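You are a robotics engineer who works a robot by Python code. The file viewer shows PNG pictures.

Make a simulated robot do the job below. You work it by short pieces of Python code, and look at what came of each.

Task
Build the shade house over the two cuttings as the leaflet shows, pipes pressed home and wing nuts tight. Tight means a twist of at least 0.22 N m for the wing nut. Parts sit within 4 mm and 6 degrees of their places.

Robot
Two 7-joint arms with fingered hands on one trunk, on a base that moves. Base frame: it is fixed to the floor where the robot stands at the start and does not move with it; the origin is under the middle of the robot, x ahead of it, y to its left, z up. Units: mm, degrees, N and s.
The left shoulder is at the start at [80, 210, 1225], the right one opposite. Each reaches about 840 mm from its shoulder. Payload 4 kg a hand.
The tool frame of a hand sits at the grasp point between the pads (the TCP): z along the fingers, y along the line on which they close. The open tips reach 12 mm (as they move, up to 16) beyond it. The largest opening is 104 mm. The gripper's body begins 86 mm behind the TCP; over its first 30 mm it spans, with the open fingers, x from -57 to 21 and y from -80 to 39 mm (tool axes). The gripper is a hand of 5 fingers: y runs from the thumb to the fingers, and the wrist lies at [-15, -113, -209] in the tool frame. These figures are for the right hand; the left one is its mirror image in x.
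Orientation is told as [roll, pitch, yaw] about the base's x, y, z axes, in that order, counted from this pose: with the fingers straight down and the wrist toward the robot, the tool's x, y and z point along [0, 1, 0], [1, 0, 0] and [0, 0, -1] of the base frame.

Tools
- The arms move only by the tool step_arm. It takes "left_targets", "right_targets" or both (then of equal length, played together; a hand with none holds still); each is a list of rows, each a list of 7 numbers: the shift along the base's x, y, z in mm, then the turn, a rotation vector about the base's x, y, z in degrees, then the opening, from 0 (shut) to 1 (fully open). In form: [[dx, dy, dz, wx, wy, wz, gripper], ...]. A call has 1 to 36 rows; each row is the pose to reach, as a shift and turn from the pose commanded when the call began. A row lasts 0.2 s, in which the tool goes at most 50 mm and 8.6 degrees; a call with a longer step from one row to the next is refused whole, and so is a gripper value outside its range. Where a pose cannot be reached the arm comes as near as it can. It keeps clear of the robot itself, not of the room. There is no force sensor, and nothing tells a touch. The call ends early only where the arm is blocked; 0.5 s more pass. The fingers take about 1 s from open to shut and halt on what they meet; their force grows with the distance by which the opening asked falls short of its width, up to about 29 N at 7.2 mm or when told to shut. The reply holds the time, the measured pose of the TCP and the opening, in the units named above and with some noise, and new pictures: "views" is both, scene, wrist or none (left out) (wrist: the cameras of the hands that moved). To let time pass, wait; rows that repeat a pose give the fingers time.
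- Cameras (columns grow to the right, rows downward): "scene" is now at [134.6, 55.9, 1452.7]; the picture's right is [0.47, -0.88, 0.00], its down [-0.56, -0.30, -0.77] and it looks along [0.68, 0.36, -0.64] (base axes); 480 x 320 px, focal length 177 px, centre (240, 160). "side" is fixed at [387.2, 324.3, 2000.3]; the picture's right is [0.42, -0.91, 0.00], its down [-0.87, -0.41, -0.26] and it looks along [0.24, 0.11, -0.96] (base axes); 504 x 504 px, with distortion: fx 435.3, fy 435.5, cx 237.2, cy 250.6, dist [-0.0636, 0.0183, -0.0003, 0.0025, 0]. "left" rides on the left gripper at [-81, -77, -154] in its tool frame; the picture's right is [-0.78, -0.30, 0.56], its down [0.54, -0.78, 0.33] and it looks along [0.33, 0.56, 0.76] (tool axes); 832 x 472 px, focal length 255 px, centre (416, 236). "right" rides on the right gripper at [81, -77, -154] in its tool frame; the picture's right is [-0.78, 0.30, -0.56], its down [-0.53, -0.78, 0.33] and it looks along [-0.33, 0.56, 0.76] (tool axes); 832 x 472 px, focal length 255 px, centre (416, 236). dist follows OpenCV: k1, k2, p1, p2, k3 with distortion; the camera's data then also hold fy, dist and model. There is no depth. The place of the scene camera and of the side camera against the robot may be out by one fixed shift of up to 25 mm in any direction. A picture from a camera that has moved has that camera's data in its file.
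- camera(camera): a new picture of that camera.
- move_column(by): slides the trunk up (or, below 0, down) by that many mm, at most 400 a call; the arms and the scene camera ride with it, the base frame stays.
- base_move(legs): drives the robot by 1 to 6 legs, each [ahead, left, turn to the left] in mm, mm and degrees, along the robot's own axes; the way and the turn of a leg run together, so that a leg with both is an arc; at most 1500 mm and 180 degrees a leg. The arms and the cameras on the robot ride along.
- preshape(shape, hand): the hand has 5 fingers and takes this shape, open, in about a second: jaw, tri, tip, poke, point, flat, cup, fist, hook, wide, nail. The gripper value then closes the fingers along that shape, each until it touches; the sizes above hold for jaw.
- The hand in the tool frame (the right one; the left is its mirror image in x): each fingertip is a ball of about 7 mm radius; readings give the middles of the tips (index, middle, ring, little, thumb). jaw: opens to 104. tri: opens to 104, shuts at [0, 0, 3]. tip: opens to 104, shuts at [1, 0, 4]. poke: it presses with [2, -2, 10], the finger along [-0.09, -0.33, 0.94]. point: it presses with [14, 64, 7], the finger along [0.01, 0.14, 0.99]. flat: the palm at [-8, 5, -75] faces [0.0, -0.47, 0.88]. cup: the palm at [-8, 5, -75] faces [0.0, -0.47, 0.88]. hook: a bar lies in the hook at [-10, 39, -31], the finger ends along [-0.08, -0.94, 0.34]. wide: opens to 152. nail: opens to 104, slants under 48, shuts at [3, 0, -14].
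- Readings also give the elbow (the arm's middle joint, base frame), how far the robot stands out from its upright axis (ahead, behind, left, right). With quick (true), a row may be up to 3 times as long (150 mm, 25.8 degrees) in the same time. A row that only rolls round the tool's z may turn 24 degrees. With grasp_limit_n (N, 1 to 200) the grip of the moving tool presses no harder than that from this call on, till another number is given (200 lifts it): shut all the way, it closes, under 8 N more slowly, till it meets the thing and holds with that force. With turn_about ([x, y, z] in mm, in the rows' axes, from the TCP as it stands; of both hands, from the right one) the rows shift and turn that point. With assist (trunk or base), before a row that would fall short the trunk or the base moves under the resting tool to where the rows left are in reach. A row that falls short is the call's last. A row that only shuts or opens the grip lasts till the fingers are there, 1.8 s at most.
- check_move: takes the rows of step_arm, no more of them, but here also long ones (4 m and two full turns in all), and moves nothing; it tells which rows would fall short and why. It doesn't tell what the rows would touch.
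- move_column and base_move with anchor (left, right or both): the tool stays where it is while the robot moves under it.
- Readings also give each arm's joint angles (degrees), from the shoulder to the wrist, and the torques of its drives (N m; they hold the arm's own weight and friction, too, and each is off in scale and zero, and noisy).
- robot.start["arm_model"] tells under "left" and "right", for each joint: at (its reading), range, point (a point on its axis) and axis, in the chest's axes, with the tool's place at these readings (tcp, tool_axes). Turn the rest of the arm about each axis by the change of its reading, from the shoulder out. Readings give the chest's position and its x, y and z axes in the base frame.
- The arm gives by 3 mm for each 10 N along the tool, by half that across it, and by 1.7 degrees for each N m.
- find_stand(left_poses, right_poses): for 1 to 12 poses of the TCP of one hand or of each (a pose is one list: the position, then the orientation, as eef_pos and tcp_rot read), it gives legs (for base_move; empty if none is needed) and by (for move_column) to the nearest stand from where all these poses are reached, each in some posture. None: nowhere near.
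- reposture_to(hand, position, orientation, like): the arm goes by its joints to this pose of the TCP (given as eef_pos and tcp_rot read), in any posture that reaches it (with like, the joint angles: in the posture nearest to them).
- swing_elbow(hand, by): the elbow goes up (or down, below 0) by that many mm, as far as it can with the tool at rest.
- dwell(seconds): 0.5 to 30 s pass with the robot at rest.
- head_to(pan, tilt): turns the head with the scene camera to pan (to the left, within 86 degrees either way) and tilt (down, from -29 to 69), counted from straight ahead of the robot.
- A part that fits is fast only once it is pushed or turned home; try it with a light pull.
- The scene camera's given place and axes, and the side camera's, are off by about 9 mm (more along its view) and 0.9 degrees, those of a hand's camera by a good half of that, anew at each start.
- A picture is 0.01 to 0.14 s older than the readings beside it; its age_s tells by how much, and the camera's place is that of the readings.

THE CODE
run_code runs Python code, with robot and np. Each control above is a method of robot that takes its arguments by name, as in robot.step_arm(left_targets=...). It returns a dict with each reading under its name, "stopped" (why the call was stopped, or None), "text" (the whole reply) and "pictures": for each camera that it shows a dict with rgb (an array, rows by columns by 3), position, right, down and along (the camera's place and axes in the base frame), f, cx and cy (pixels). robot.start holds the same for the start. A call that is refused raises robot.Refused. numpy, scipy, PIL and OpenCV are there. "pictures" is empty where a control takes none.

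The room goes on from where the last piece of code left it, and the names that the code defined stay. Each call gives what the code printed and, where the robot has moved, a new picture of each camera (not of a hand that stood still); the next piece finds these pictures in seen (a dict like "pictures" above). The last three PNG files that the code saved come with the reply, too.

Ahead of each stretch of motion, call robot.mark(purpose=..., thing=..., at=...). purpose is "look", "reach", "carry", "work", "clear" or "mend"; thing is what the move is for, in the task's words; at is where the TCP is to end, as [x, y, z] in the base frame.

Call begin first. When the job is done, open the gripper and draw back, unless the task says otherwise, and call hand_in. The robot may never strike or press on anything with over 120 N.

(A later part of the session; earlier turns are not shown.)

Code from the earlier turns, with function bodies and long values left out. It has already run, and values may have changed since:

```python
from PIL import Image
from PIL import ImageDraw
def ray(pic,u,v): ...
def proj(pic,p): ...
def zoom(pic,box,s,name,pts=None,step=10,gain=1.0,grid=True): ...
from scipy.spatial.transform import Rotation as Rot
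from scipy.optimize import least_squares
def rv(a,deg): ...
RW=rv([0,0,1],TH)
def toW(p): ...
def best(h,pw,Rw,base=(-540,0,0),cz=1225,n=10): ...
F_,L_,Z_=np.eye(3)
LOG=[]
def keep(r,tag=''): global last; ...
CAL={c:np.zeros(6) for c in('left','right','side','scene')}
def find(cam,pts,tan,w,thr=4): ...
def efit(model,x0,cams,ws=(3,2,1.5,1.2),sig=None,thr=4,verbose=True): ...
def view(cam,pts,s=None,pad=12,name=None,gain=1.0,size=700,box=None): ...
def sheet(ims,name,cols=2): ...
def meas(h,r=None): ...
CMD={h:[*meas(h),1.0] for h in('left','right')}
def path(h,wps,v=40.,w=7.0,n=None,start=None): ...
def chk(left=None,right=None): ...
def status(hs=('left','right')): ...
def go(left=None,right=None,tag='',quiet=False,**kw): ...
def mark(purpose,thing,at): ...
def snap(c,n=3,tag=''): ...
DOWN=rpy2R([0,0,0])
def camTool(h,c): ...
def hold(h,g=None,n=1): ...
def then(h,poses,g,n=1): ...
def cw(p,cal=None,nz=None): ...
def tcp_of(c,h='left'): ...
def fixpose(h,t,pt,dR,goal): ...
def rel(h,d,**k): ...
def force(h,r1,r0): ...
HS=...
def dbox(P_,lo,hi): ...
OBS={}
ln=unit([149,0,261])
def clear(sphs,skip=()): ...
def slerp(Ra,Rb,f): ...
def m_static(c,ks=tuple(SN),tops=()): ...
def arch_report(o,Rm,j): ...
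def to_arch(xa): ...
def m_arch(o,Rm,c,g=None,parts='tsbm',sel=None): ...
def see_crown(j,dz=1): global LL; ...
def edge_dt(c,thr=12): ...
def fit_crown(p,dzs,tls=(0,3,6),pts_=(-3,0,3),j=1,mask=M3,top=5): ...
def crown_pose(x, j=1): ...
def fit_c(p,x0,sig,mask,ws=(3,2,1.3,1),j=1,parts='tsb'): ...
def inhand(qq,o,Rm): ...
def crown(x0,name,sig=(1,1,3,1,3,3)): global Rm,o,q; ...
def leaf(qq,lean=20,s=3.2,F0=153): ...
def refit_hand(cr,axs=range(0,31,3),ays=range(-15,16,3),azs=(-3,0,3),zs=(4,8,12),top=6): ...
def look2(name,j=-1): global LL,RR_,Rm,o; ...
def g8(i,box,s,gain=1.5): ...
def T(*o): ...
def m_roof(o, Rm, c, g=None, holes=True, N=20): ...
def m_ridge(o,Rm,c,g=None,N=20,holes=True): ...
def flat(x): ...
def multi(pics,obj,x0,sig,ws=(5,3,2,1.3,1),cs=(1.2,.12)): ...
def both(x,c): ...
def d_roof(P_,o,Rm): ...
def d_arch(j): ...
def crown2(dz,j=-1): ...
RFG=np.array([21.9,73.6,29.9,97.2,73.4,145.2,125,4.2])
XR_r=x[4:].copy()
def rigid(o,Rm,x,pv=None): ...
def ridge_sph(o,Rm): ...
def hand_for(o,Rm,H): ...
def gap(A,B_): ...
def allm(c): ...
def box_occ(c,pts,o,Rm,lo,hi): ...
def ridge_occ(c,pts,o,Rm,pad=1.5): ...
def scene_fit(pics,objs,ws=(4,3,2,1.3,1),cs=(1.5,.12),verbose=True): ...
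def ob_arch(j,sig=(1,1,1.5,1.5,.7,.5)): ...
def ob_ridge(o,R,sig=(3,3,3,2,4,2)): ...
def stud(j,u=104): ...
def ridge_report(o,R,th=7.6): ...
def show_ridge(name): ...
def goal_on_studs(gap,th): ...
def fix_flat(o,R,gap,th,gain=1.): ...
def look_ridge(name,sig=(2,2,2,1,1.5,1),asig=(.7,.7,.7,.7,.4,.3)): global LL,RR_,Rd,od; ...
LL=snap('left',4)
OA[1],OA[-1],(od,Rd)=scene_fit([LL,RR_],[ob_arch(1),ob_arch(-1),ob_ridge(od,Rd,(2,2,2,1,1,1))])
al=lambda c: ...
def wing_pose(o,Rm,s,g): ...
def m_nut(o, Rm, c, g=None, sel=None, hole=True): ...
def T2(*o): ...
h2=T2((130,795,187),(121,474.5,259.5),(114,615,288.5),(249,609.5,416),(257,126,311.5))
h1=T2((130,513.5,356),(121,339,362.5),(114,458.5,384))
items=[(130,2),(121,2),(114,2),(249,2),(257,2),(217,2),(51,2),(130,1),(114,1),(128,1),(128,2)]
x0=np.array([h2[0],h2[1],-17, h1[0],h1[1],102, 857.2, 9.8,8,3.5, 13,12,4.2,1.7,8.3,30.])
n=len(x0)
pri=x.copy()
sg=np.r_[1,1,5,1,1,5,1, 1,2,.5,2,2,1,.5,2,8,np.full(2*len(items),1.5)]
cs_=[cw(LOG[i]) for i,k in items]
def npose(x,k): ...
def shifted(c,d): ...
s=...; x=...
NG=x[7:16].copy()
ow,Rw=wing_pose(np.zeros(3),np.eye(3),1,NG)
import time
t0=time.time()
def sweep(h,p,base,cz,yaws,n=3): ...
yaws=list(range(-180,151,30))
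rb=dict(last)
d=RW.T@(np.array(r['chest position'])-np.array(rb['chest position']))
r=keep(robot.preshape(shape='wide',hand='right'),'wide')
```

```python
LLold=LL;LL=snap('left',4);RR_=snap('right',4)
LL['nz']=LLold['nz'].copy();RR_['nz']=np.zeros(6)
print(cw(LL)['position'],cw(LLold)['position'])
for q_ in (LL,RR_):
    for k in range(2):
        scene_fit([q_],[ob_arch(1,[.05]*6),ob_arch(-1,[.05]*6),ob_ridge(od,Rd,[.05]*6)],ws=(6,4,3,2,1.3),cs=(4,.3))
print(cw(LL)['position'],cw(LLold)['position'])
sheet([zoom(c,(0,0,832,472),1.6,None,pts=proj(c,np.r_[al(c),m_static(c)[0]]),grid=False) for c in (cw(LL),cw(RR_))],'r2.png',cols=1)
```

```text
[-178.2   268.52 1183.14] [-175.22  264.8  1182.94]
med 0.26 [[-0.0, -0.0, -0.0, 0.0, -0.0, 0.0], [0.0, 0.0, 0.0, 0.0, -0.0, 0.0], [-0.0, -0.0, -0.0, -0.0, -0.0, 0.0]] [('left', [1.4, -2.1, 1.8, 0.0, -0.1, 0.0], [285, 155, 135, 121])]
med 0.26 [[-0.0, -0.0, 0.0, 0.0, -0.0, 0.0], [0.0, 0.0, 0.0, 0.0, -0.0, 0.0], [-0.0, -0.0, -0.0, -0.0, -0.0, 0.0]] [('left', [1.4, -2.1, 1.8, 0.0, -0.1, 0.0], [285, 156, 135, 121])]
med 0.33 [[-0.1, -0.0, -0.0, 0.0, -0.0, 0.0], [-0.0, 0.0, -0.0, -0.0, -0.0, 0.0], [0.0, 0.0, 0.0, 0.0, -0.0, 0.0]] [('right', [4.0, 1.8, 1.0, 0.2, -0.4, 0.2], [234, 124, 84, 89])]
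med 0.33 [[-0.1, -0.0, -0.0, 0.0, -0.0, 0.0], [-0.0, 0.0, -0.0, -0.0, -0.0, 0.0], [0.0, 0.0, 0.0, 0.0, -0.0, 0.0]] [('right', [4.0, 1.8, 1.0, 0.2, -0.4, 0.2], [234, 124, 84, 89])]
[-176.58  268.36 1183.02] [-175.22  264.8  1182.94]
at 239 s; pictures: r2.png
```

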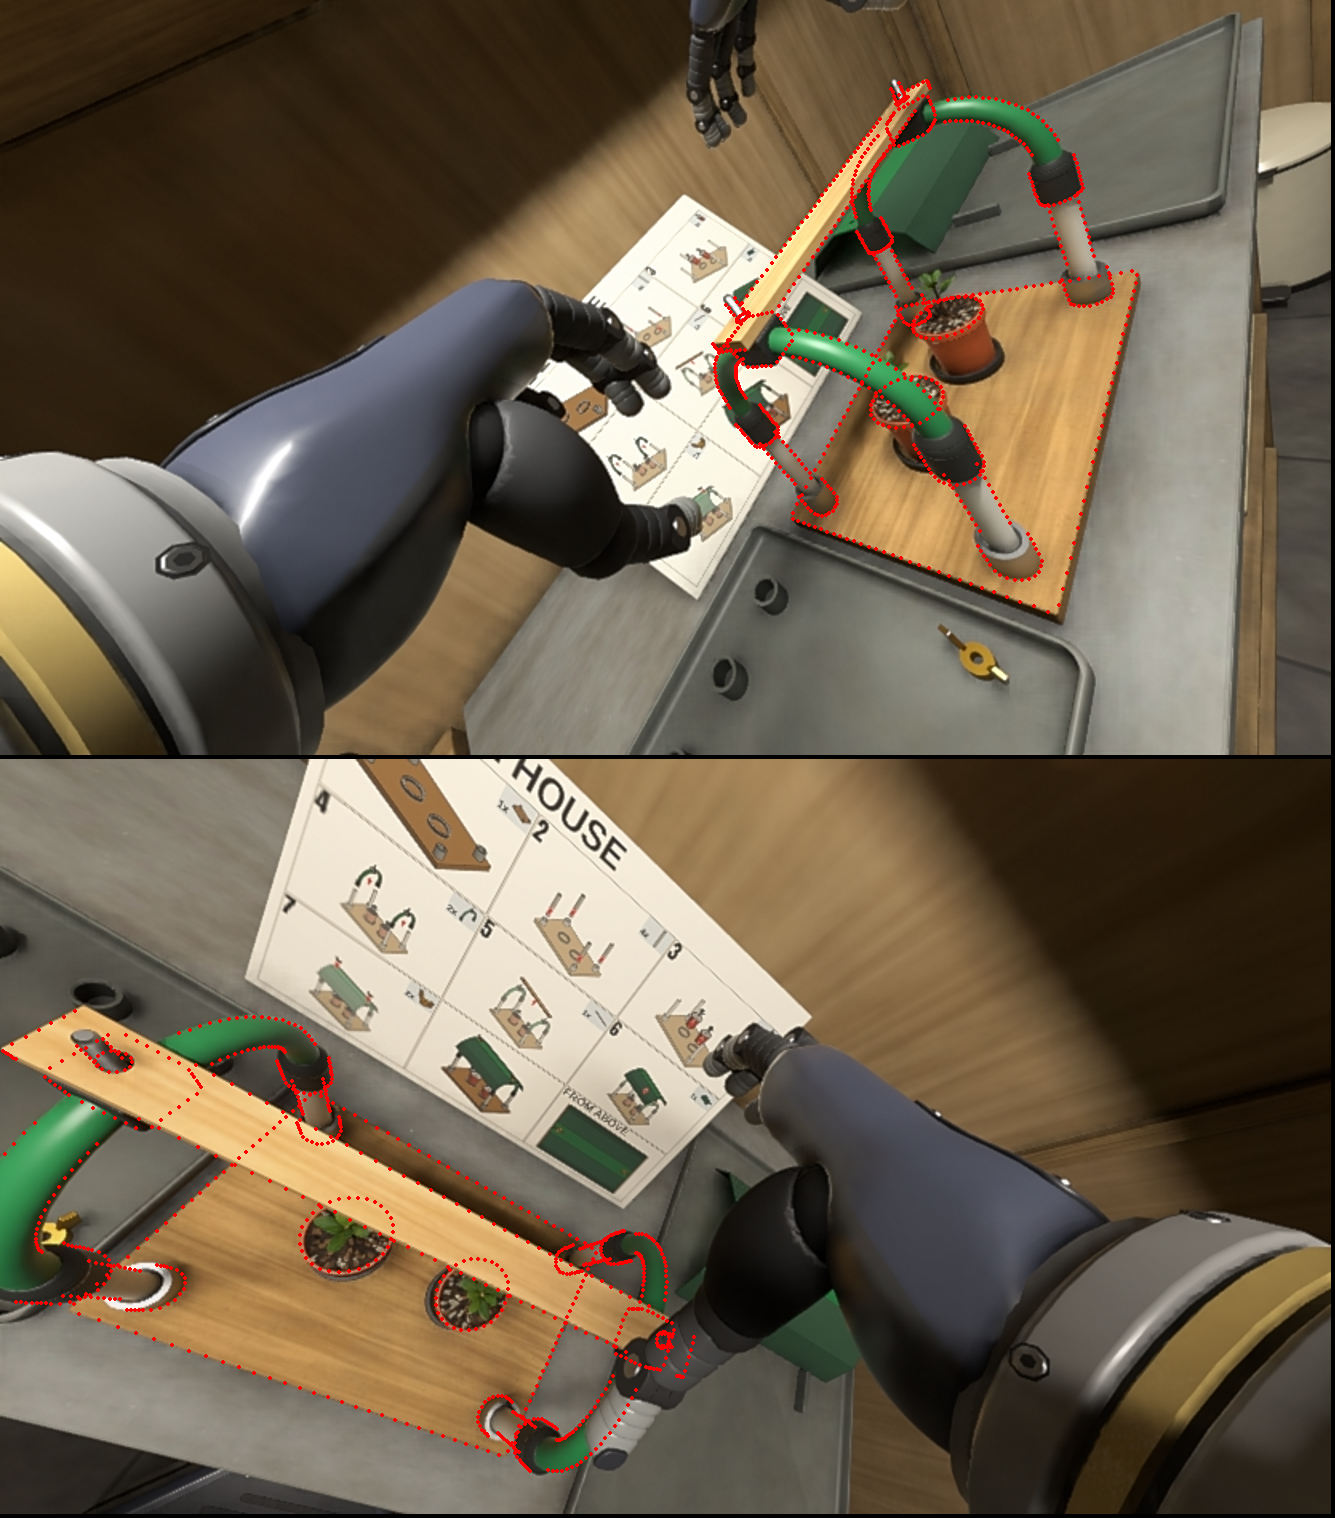

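```python
KEEP=[LLold,LL,RR_,[x for x in LOG if x['cam']=='right' and x['rd']['time']<237 and 'nz' in x][-1]]
CMD['left'][0]=CMD['left'][0]+[-1.3,3.6,0];CMD['left'][1]=rv(Z_,.2)@CMD['left'][1];CMD['right'][1]=rv(Z_,.35)@CMD['right'][1]
OBS['ridge']=lambda P_:dbox(P_,[-19,-138,1080],[8,154,1089])
WT=np.array(last['right_fingertips'])
def wide_sph(p,R):
    S=np.r_[np.c_[WT,np.full(5,8.)],[[0,65,-45,14],[-28,60,-48,14],[0,-65,-42,13],[-5,45,-75,20],[-35,42,-78,18],[0,-42,-72,20]],HS[8:]];return np.c_[S[:,:3]@R.T+p,S[:,3]]
ROLL=-28
orf,Rrf=flat(XR_r);Rw=Rrf@rv(F_,ROLL)@DOWN;Pw=orf+Rrf@[.85,-6,-44]
p0,R0_,_=CMD['right']
PR=path('right',[([55,-215,1140],slerp(R0_,Rw,.15)),([130,-370,1060],slerp(R0_,Rw,.7)),(Pw+[0,0,75],Rw),(Pw+[0,0,24],Rw)],v=40)
clear([wide_sph(p,R_) for p,R_,g in PR]);c_=chk(right=PR+[(Pw-[0,0,8],Rw,1.)])
if 'every row' in c_['text']:
    mark('reach','roof',Pw)
    r=go(right=PR,tag='above roof')
    qr=snap('right',4);cr=cw(qr);cr['mask']=cr['mask']&False
    zoom(cr,(0,0,832,472),2,'r1.png',pts=proj(cr,m_roof(orf,Rrf,cr)[0]),grid=False)
```

```text
Traceback (most recent call last):
  File "code141", line 11, in <module>
    clear([wide_sph(p,R_) for p,R_,g in PR]);c_=chk(right=PR+[(Pw-[0,0,8],Rw,1.)])
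    ~~~~~^^^^^^^^^^^^^^^^^^^^^^^^^^^^^^^^^^^
  File "code67", line 30, in clear
    d=f(S[:,:3])-S[:,3];j=d.argmin()
      ~^^^^^^^^^
  File "code67", line 22, in <lambda>
    OBS['leaflet']=lambda P_:dbox(np.c_[(P_-[153,0,856])@nn,P_[:,1],(P_-[153,0,856])@ln],[-50,-157,0],[0,264,301])
                                        ~~~~~~~~~~~~~~~~^~~
ValueError: matmul: Input operand 1 has a mismatch in its core dimension 0, with gufunc signature (n?,k),(k,m?)->(n?,m?) (size 81 is different from 3)
at 239 s; pictures: none, as the robot has not moved
```

```python
print(ln)
LN=np.array(ln,float);NN=np.array([-LN[2],0,LN[0]])
OBS['leaflet']=lambda P_:dbox(np.c_[(P_-[153,0,856])@NN,P_[:,1],(P_-[153,0,856])@LN],[-50,-157,0],[0,264,301])
clear([wide_sph(p,R_) for p,R_,g in PR]);c_=chk(right=PR+[(Pw-[0,0,8],Rw,1.)])
ok=min((f(wide_sph(p,R_)[:,:3])-wide_sph(p,R_)[:,3]).min() for p,R_,g in PR for k,f in OBS.items() if k!='roof')>15
if 'every row' in c_['text'] and ok:
    mark('reach','roof',Pw)
    r=go(right=PR,tag='above roof')
    qr=snap('right',4);cr=cw(qr)
    zoom(cr,(0,0,832,472),2,'r1.png',pts=proj(cr,m_roof(orf,Rrf,cr)[0]),grid=False)
```

```text
[0.5  0.   0.87]
{'roof': (13, 14, 0), 'bench': (53, 14, 0), 'archR': (54, 1, 4)}
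every row is in reach
right fingertips at the last pose, as now bent (base frame): [[1048.0, 247.0, 888.0], [1054.0, 232.0, 894.0], [1052.0, 216.0, 902.0], [1049.0, 205.0, 925.0], [896.0, 183.0, 891.0]]
right at [ 182.91 -410.51  908.4 ] off [-1.84  2.34  0.58] rot off [0.1  0.1  0.02] open 151.3 q [-19, 59, 74, 48, -65, -35, -30]
at 243 s; pictures: scene, right, side, r1.png
```

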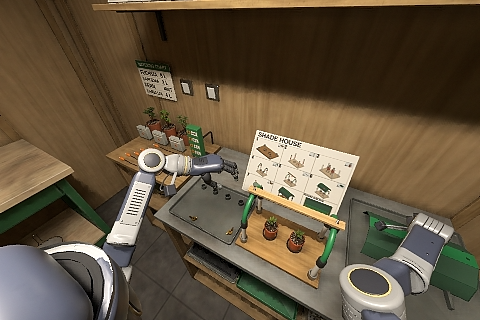

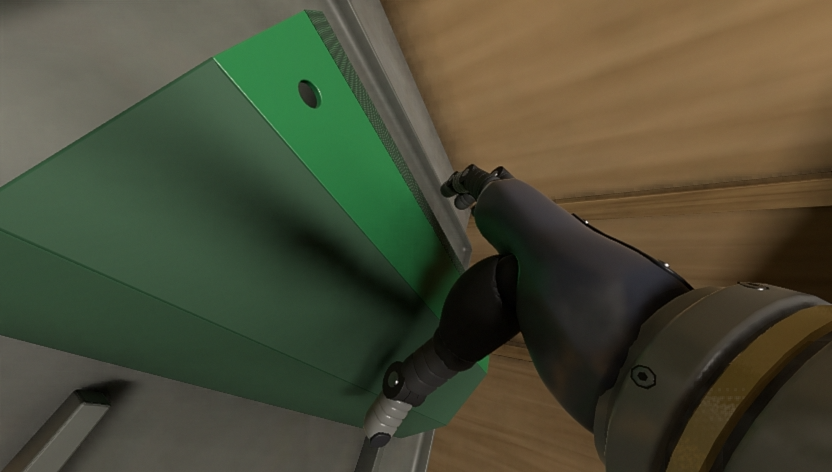

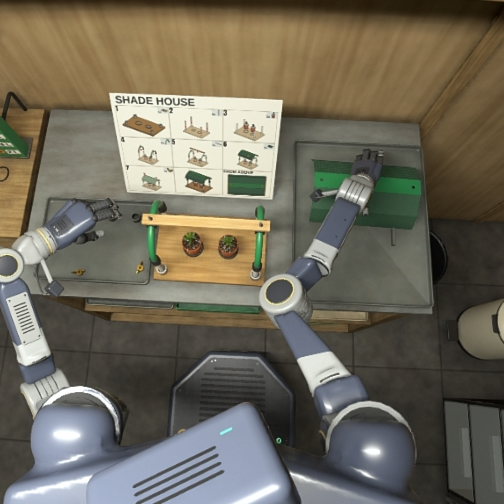

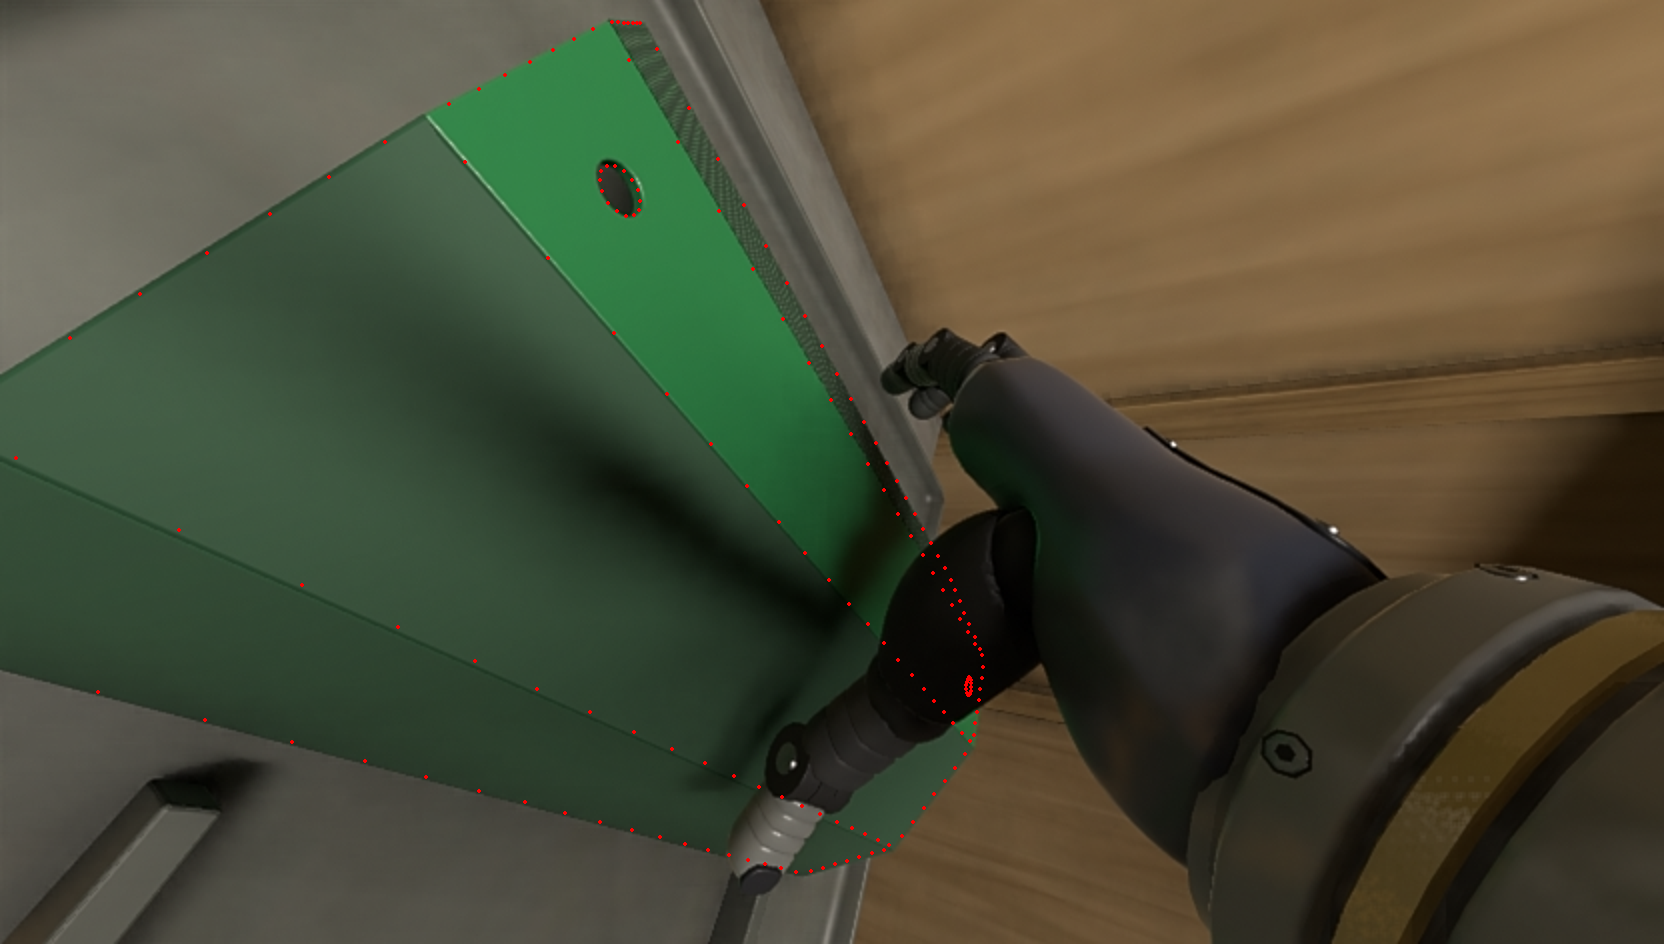

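```python
im=Image.new('L',(832,472),0);ImageDraw.Draw(im).polygon([(436,186),(466,158),(505,160),(522,176),(700,280),(832,280),(832,472),(590,472),(515,335),(430,392),(392,452),(360,445),(360,415),(380,368),(432,332),(440,290),(468,262),(478,232),(452,214)],fill=255)
MW=np.array(im)>0
qr['mask']=MW;cr=cw(qr)
x=efit(lambda x,c:m_roof(*flat(x[:4]),c,x[4:],N=40),np.r_[XR_r,RFG],[cr],ws=(3,2,1.3,1),sig=np.r_[2,2,2,.5,.3,.3,.3,.3,.3,.2,.4,.5]/2)
RFG=x[4:].copy();orf,Rrf=flat(x[:4]);t,R=tcp_of(cr,'right')
WT=np.mean([q_['rd']['right_fingertips'] for q_ in LOG if q_['rd'].get('right_shape')=='wide'],0);print(WT)
def tips_on_roof(t,R,o,Rm,T_=None):
    T_=WT if T_ is None else np.array(T_);Q=(T_@R.T+t-o)@Rm;print('tips across, along, depth',Q.round(1).tolist(),'centre to panel',d_roof(T_@R.T+t,o,Rm).round(1))
print('tcp in roof',(t-orf)@Rrf,np.degrees(Rot.from_matrix(R@(Rrf@rv(F_,ROLL)@DOWN).T).as_rotvec()))
tips_on_roof(t,R,orf,Rrf)
tg_=orf+Rrf@[.85,-6,-44];tips_on_roof(tg_,R,orf,Rrf);print(tg_-t)
```

```text
fit [ 183.28 -406.67  928.54   -1.76   21.91   73.6    29.71   97.05   73.37  145.22  125.27    4.64] med px 0.10 n=195
[[  6.1   82.85 -14.3 ]
 [-10.6   82.65 -12.2 ]
 [-28.1   78.65 -14.55]
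 [-46.35  72.8  -33.25]
 [  0.1  -83.95 -14.6 ]]
tcp in roof [ -0.35  -4.5  -20.99] [ 0.01 -0.09  0.03]
tips across, along, depth [[82.5, 7.6, -11.1], [82.3, -8.1, -5.1], [78.3, -22.4, 5.2], [72.4, -29.8, 30.2], [-84.3, 2.4, -8.3]] centre to panel [20.6 25.6 32.6 51.4 23.9]
tips across, along, depth [[83.7, 6.1, -34.1], [83.5, -9.6, -28.1], [79.5, -23.9, -17.8], [73.6, -31.3, 7.2], [-83.1, 0.9, -31.3]] centre to panel [ 6.8  9.4 13.2 32.   7.6]
[  1.15  -1.54 -23.01]
at 243 s; pictures: none, as the robot has not moved
```

```python
rs=[robot.camera(camera='right') for i in range(3)];print(rs[0].keys());print([x.get('right_fingertips') for x in rs])
for q_ in LOG:
    if q_['rd'].get('right_shape')=='wide' and q_['cam']=='right': print(q_['rd']['time'],q_['rd']['right_fingertips'],q_['rd']['right_opening'])
LLn=snap('left',4);zoom(cw(LLn),(500,40,680,190),7,'r2.png',gain=1.6)
cr=cw(qr);zoom(cr,(425,150,530,225),10,'r1.png',gain=2,pts=proj(cr,np.array(last['right_fingertips'])@R.T+t))
```

```text
dict_keys(['stopped', 'text', 'taken', 'pictures'])
[None, None, None]
239.1 [[5.9, 82.2, -14.5], [-10.8, 82.1, -11.9], [-27.9, 75.1, -12.8], [-46.1, 67.6, -28.5], [-1.4, -83.9, -13.9]] 150.3
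242.6 [[6.3, 83.5, -14.1], [-10.4, 83.2, -12.5], [-28.3, 82.2, -16.3], [-46.6, 78.0, -38.0], [1.6, -84.0, -15.3]] 151.3
242.6 [[6.3, 83.5, -14.1], [-10.4, 83.2, -12.5], [-28.3, 82.2, -16.3], [-46.6, 78.0, -38.0], [1.6, -84.0, -15.3]] 151.3
at 243 s; pictures: r2.png, r1.png
```

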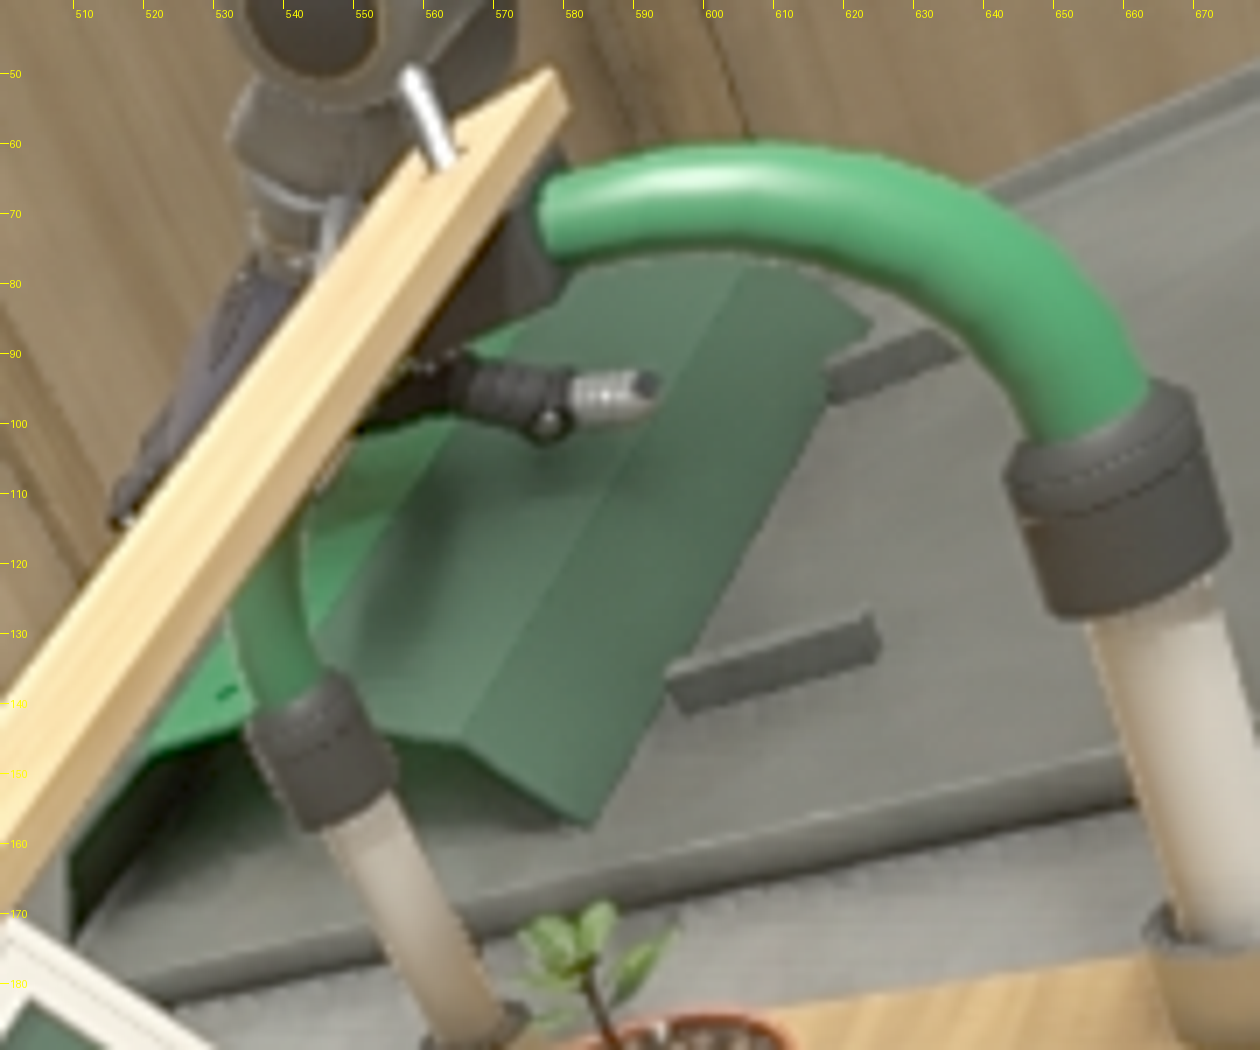

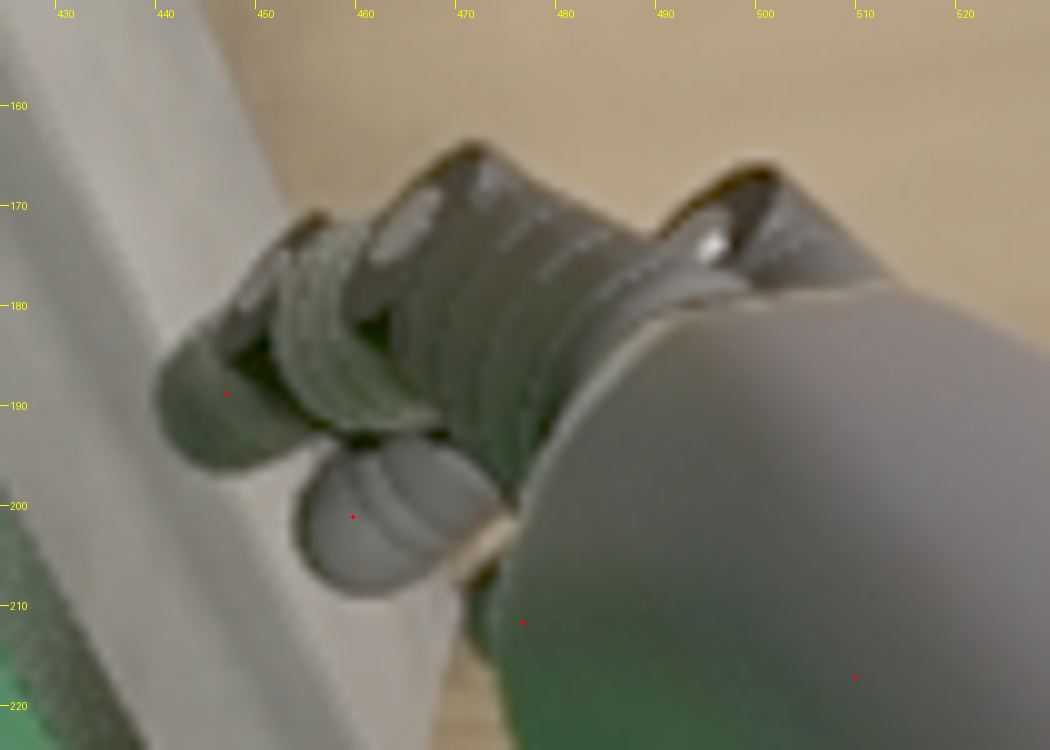

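```python
WT=np.array(last['right_fingertips']);r_free=dict(last)
Rg_=Rrf@DOWN;tg_=orf+Rrf@[.35,5,-51];tips_on_roof(tg_,Rg_,orf,Rrf)
pc,Rc=fixpose('right',t,t,Rg_@R.T,tg_);print(pc)
ps=path('right',[(pc+[0,0,24],Rc),(pc+[0,0,10],)],v=14,w=7.5)
print([d_roof(WT@R_.T+p+(t-CMD['right'][0]),orf,Rrf).min().round() for p,R_,g in ps]);c_=chk(right=ps+[(pc-[0,0,4],Rc,1.)])
if 'every row' in c_['text']:
    mark('reach','roof',pc)
    r=go(right=ps+ps[-1:],tag='at roof');r_free=dict(r)
    qr=snap('right',4);qr['mask']=MW;cr=cw(qr)
    x=efit(lambda x,c:m_roof(*flat(x[:4]),c,N=40),np.r_[orf,-1.76],[cr],ws=(4,3,2,1.3,1),sig=np.r_[2,2,2,.5]/2)
    orf,Rrf=flat(x);t,R=tcp_of(cr,'right');print('tcp in roof',(t-orf)@Rrf,np.degrees(Rot.from_matrix(R@(Rrf@DOWN).T).as_rotvec()));tips_on_roof(t,R,orf,Rrf,r['right_fingertips']);print(r['right_fingertips'])
    zoom(cr,(100,0,600,472),2.2,'r2.png',pts=proj(cr,m_roof(orf,Rrf,cr)[0]),grid=False,gain=1.3)
```

```text
tips across, along, depth [[83.8, 11.3, -36.9], [83.6, -5.4, -38.5], [82.6, -23.3, -34.7], [78.3, -41.6, -13.0], [-83.6, 6.6, -35.7]] centre to panel [ 5.6  4.6  5.5 16.8  6. ]
[ 185.74 -403.37  877.81]
[np.float64(21.0), np.float64(22.0), np.float64(23.0), np.float64(22.0), np.float64(20.0), np.float64(17.0), np.float64(12.0), np.float64(9.0)]
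every row is in reach
right fingertips at the last pose, as now bent (base frame): [[1048.0, 251.0, 890.0], [1054.0, 235.0, 889.0], [1060.0, 219.0, 893.0], [1062.0, 201.0, 914.0], [894.0, 188.0, 891.0]]
right at [ 184.06 -402.44  889.2 ] off [-1.68  0.93  1.39] rot off [-0.18  0.28  0.01] open 151.3 q [-6, 65, 85, 42, -41, -47, -50]
fit [ 183.99 -407.23  929.42   -1.8 ] med px 0.13 n=177
tcp in roof [ -0.21   3.75 -38.22] [-0.27  0.15  0.18]
tips across, along, depth [[83.3, 10.4, -24.4], [83.1, -6.3, -25.9], [82.1, -24.2, -22.0], [78.0, -42.4, -0.2], [-84.7, 3.8, -23.0]] centre to panel [11.1 10.1 11.5 27.8 12.9]
[[6.3, 83.5, -14.1], [-10.4, 83.2, -12.5], [-28.3, 82.2, -16.3], [-46.6, 78.0, -38.0], [0.2, -84.5, -15.0]]
at 244 s; pictures: scene, right, side, r2.png
```

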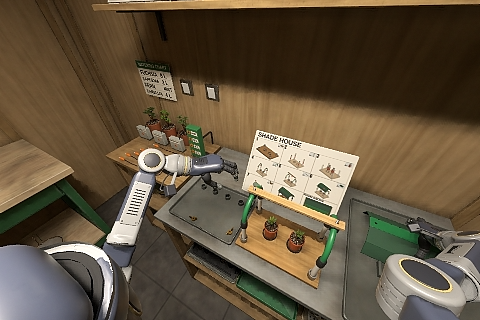

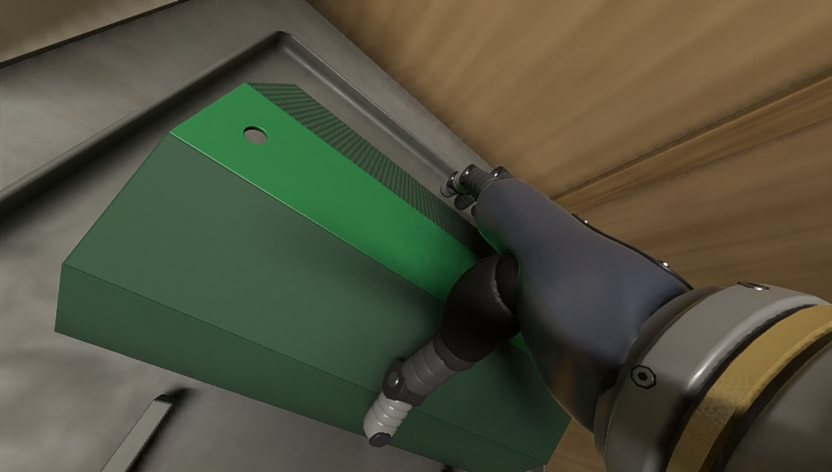

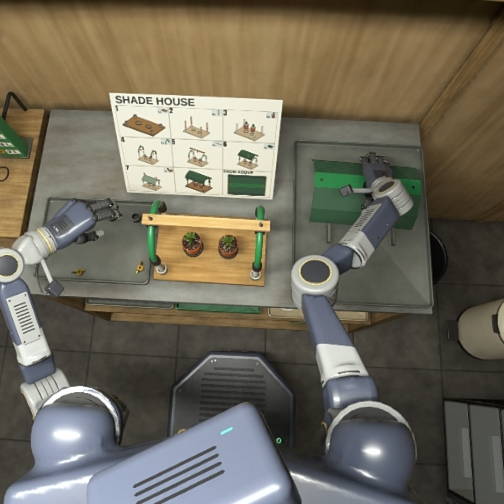

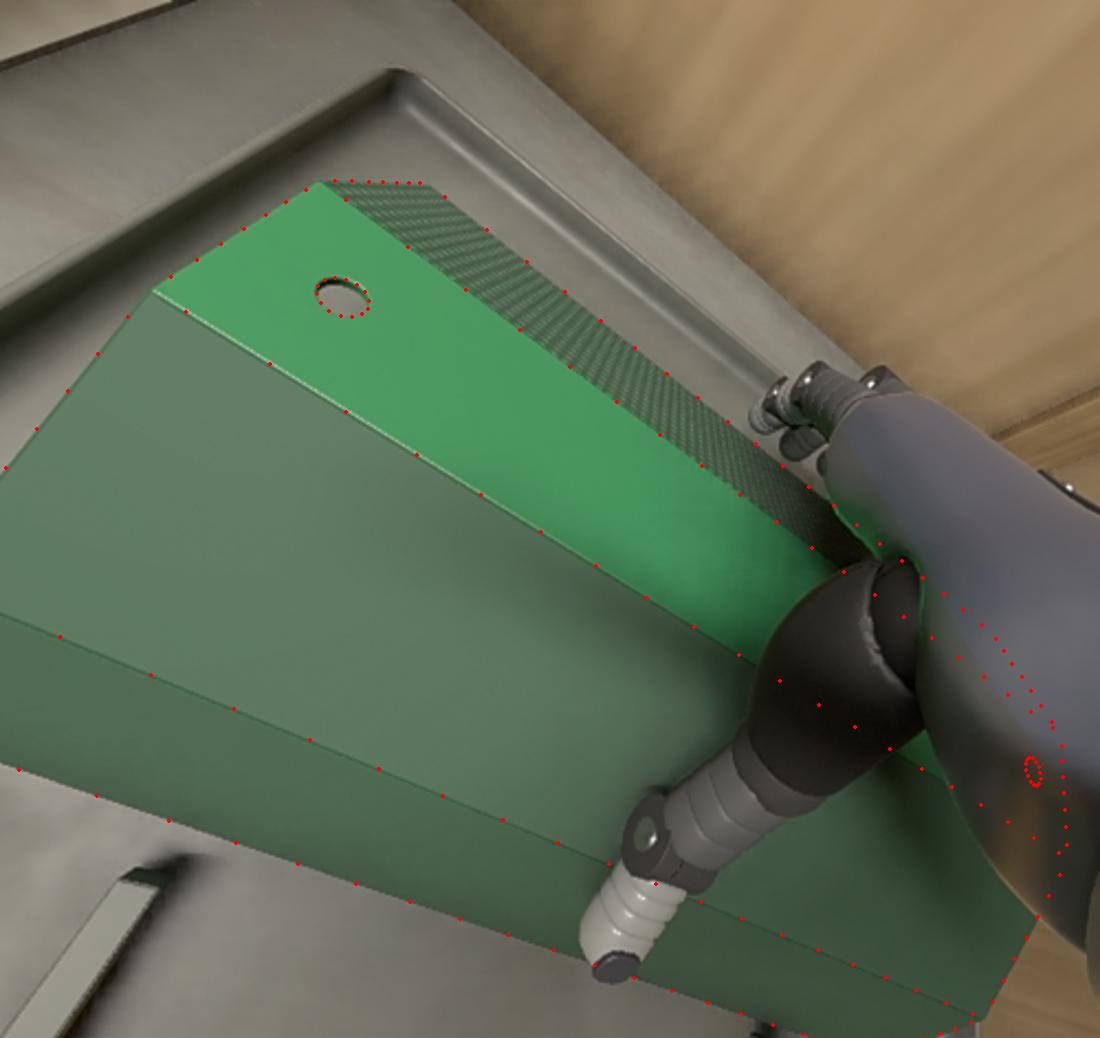

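```python
pc=CMD['right'][0]+[1.2,1,-15.5]
mark('reach','roof',pc)
r=go(right=then('right',path('right',[(pc,)],n=5),1.,1),tag='on roof');print(force('right',r,r_free),r['right_fingertips'])
def roof_seen(name,sig=(2,2,4,2,2,1),ws=(6,4,3,2,1.3,1)):
    global qr,orf,Rrf,t,R,RH
    qr=snap('right',4);qr['mask']=MW;cr=cw(qr);t,R=tcp_of(cr,'right')
    x=efit(lambda x,c:m_roof(*rigid(orf,Rrf,x),c,N=40),np.zeros(6),[cr],ws=ws,sig=np.array(sig)/2)
    orf,Rrf=rigid(orf,Rrf,x);RH=(R.T@(orf-t),R.T@Rrf);print('roof',orf,'tcp in roof',(t-orf)@Rrf,np.degrees(Rot.from_matrix(R@(Rrf@DOWN).T).as_rotvec()));tips_on_roof(t,R,orf,Rrf,last['right_fingertips'])
    zoom(cr,(0,0,620,472),2.0,name,pts=proj(cr,m_roof(orf,Rrf,cr)[0]),grid=False,gain=1.3)
roof_seen('r1.png')
```

```text
right at [ 184.63 -402.89  881.7 ] off [-2.31 -0.52  9.39] rot off [-0.07  0.68 -0.19] open 151.6 q [-4, 65, 84, 38, -43, -46, -48]
[  5.12   0.25 -12.19] [[6.3, 83.5, -14.1], [-10.4, 83.2, -12.5], [-28.3, 82.2, -16.3], [-46.6, 78.0, -38.0], [0.2, -84.5, -15.0]]
fit [-0.47  0.04 -0.83 -0.17  0.07  0.08] med px 0.10 n=170
roof [ 183.52 -407.19  928.59] tcp in roof [  0.27   3.81 -46.42] [-0.08  0.57 -0.01]
tips across, along, depth [[83.9, 10.1, -33.2], [83.6, -6.6, -34.7], [82.6, -24.5, -30.9], [78.6, -42.7, -9.1], [-84.1, 4.1, -30.6]] centre to panel [ 7.4  6.4  7.4 20.4  8.8]
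at 246 s; pictures: scene, right, side, r1.png
```

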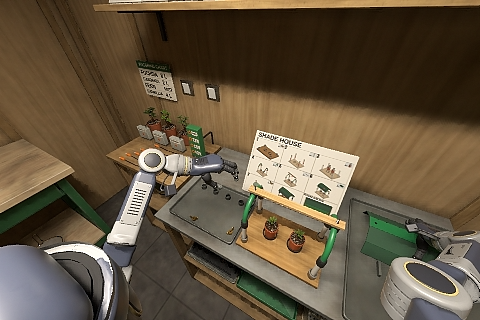

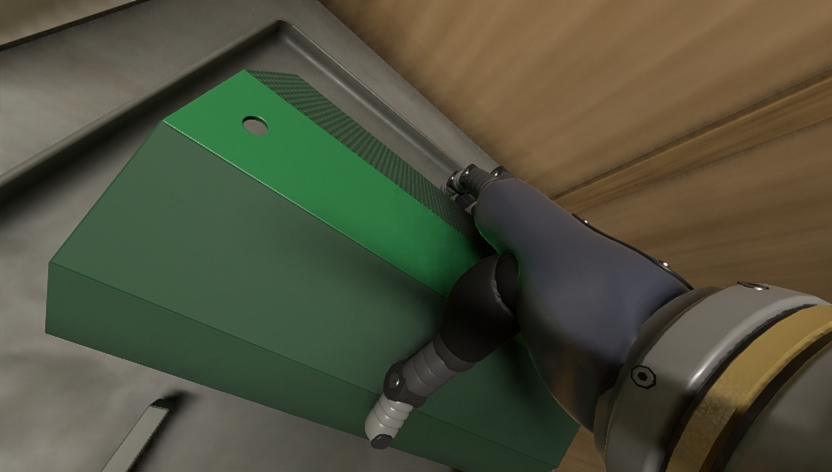

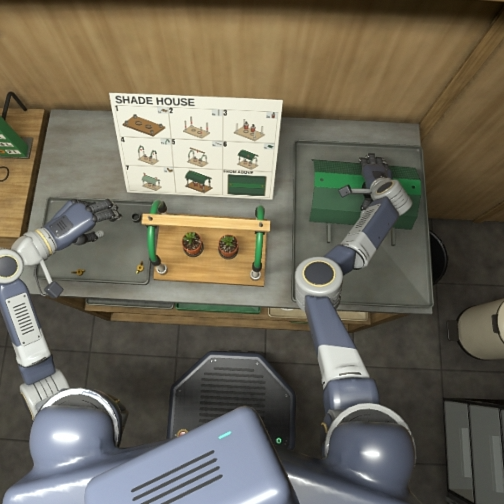

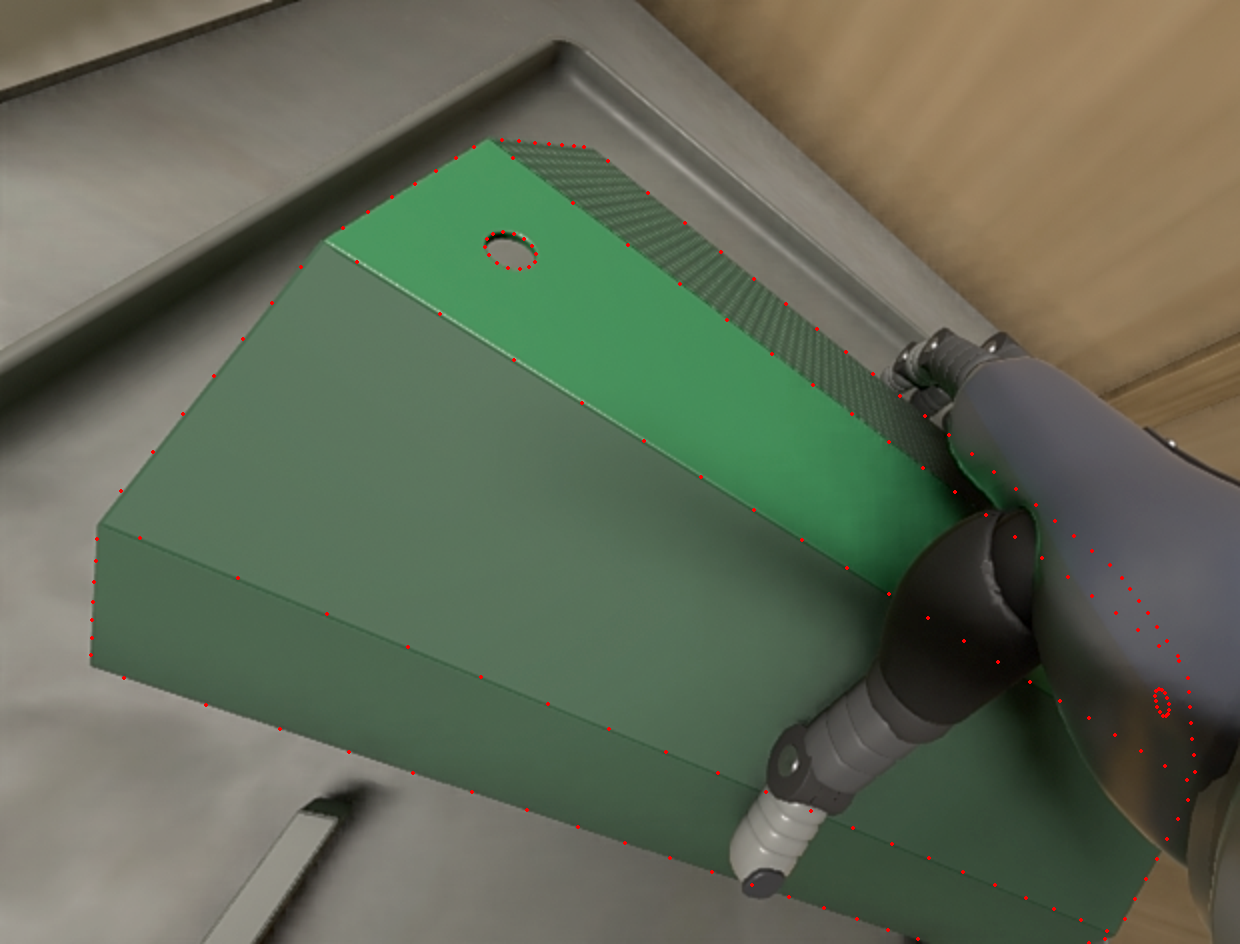

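```python
ct=camTool('right',CAL['right']);ct.update(f=255.,cx=415.5,cy=235.5)
def on_x(u,v,x):
    o_,d_=ray(ct,u,v);return o_+d_*(x-o_[0])/d_[0]
print('thumb joint cap',[on_x(394,381,x) for x in (8,10)],'tip',proj(ct,np.array([[.2,-84.5,-15]])))
zoom(qr,(345,340,445,460),8,'r2.png',gain=1.7,pts=proj(ct,np.array([[.2,-84.5,-15]])))
LLn=snap('left',4);zoom(cw(LLn),(540,60,640,160),9,'r1.png',gain=1.6)
```

```text
thumb joint cap [array([  8.  , -67.18, -30.47]), array([ 10.  , -67.5 , -33.98])] tip [[379.31 421.19]]
at 246 s; pictures: r2.png, r1.png
```

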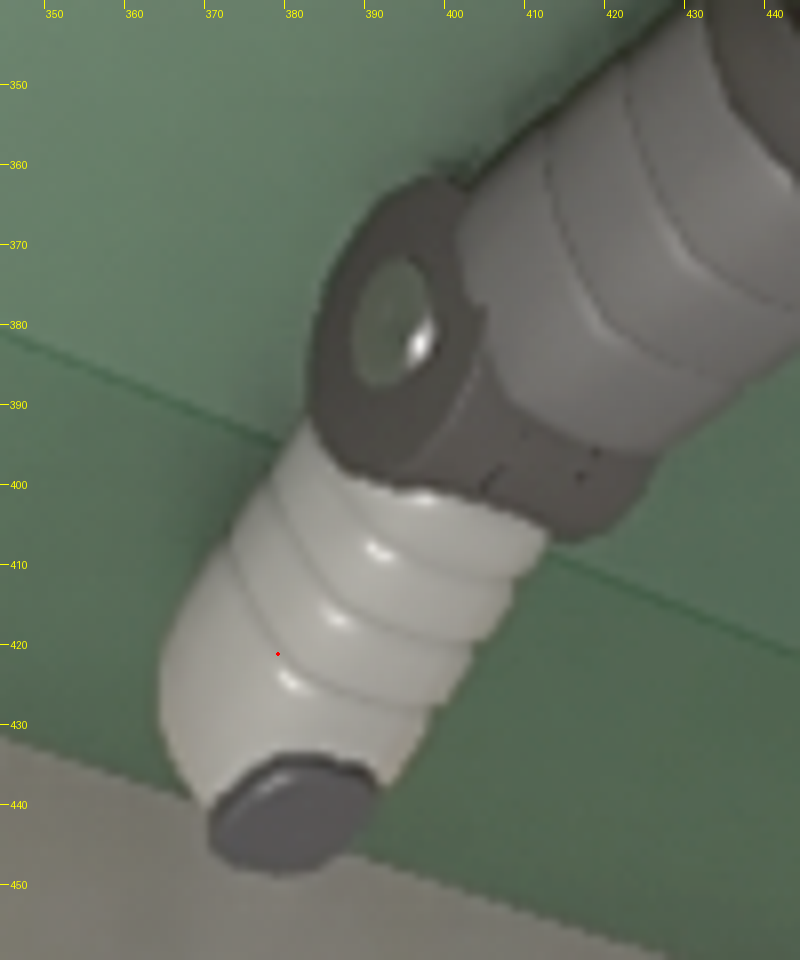

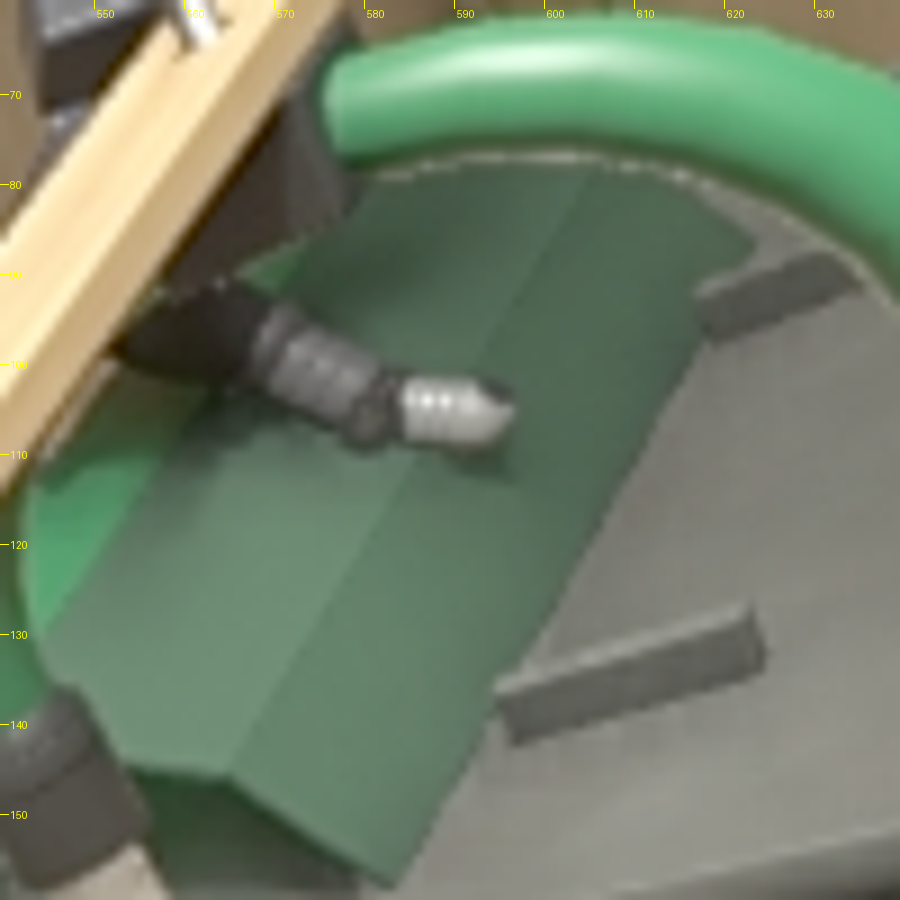

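```python
mark('carry','roof',CMD['right'][0]+[0,0,19])
r=go(right=hold('right',.95),grasp_limit_n=12,tag='grip roof');print(force('right',r,r_free),r['right_fingertips'])
roof_seen('r2.png',ws=(3,2,1.3,1));RH0=RH
r=go(right=then('right',rel('right',[-1,0,19],n=7),.95,1),tag='lift roof');print(force('right',r,r_free),r['right_fingertips'])
t,R=meas('right');orf,Rrf=t+R@RH[0],R@RH[1]
roof_seen('r1.png',ws=(8,6,4,3,2,1.3,1),sig=(3,3,6,3,3,2))
```

```text
right at [ 185.07 -402.86  881.9 ] off [-1.87 -0.49  9.59] rot off [-0.07  0.58 -0.09] open 149.7 q [-4, 65, 84, 38, -42, -46, -48]
[  5.6    0.33 -13.  ] [[7.4, 81.1, -13.5], [-10.6, 82.3, -13.3], [-28.1, 81.0, -14.8], [-44.1, 73.2, -31.5], [-0.9, -83.0, -14.9]]
fit [ 0.35 -0.46  0.71  0.15 -0.01 -0.14] med px 0.10 n=166
roof [ 183.87 -407.66  929.3 ] tcp in roof [  0.67   3.9  -46.21] [-0.1   0.4   0.04]
tips across, along, depth [[81.9, 11.4, -33.3], [83.1, -6.6, -33.5], [81.8, -24.1, -31.9], [74.1, -40.1, -15.1], [-82.2, 3.0, -30.7]] centre to panel [ 5.6  6.6  6.2 12.9  7.1]
right at [ 184.7  -401.41  893.4 ] off [-1.24  0.96  2.09] rot off [ 0.01 -0.02 -0.09] open 145.8 q [-6, 65, 84, 42, -41, -48, -50]
[-0.39 -0.25  0.45] [[5.2, 79.2, -11.3], [-10.2, 79.0, -9.6], [-27.1, 79.9, -12.6], [-44.9, 73.8, -32.7], [0.1, -80.0, -11.9]]
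fit [-1.61  1.87  0.98 -0.26 -1.02  0.04] med px 0.05 n=76
roof [ 181.97 -403.49  940.58] tcp in roof [  0.21   0.12 -46.03] [0.05 1.34 0.04]
tips across, along, depth [[79.7, 5.4, -36.6], [79.4, -10.0, -38.3], [80.4, -26.9, -35.3], [74.8, -44.7, -15.1], [-79.5, 0.2, -32.3]] centre to panel [ 2.1  1.1  3.3 13.3  4. ]
at 249 s; pictures: scene, right, side, r2.png, r1.png
```

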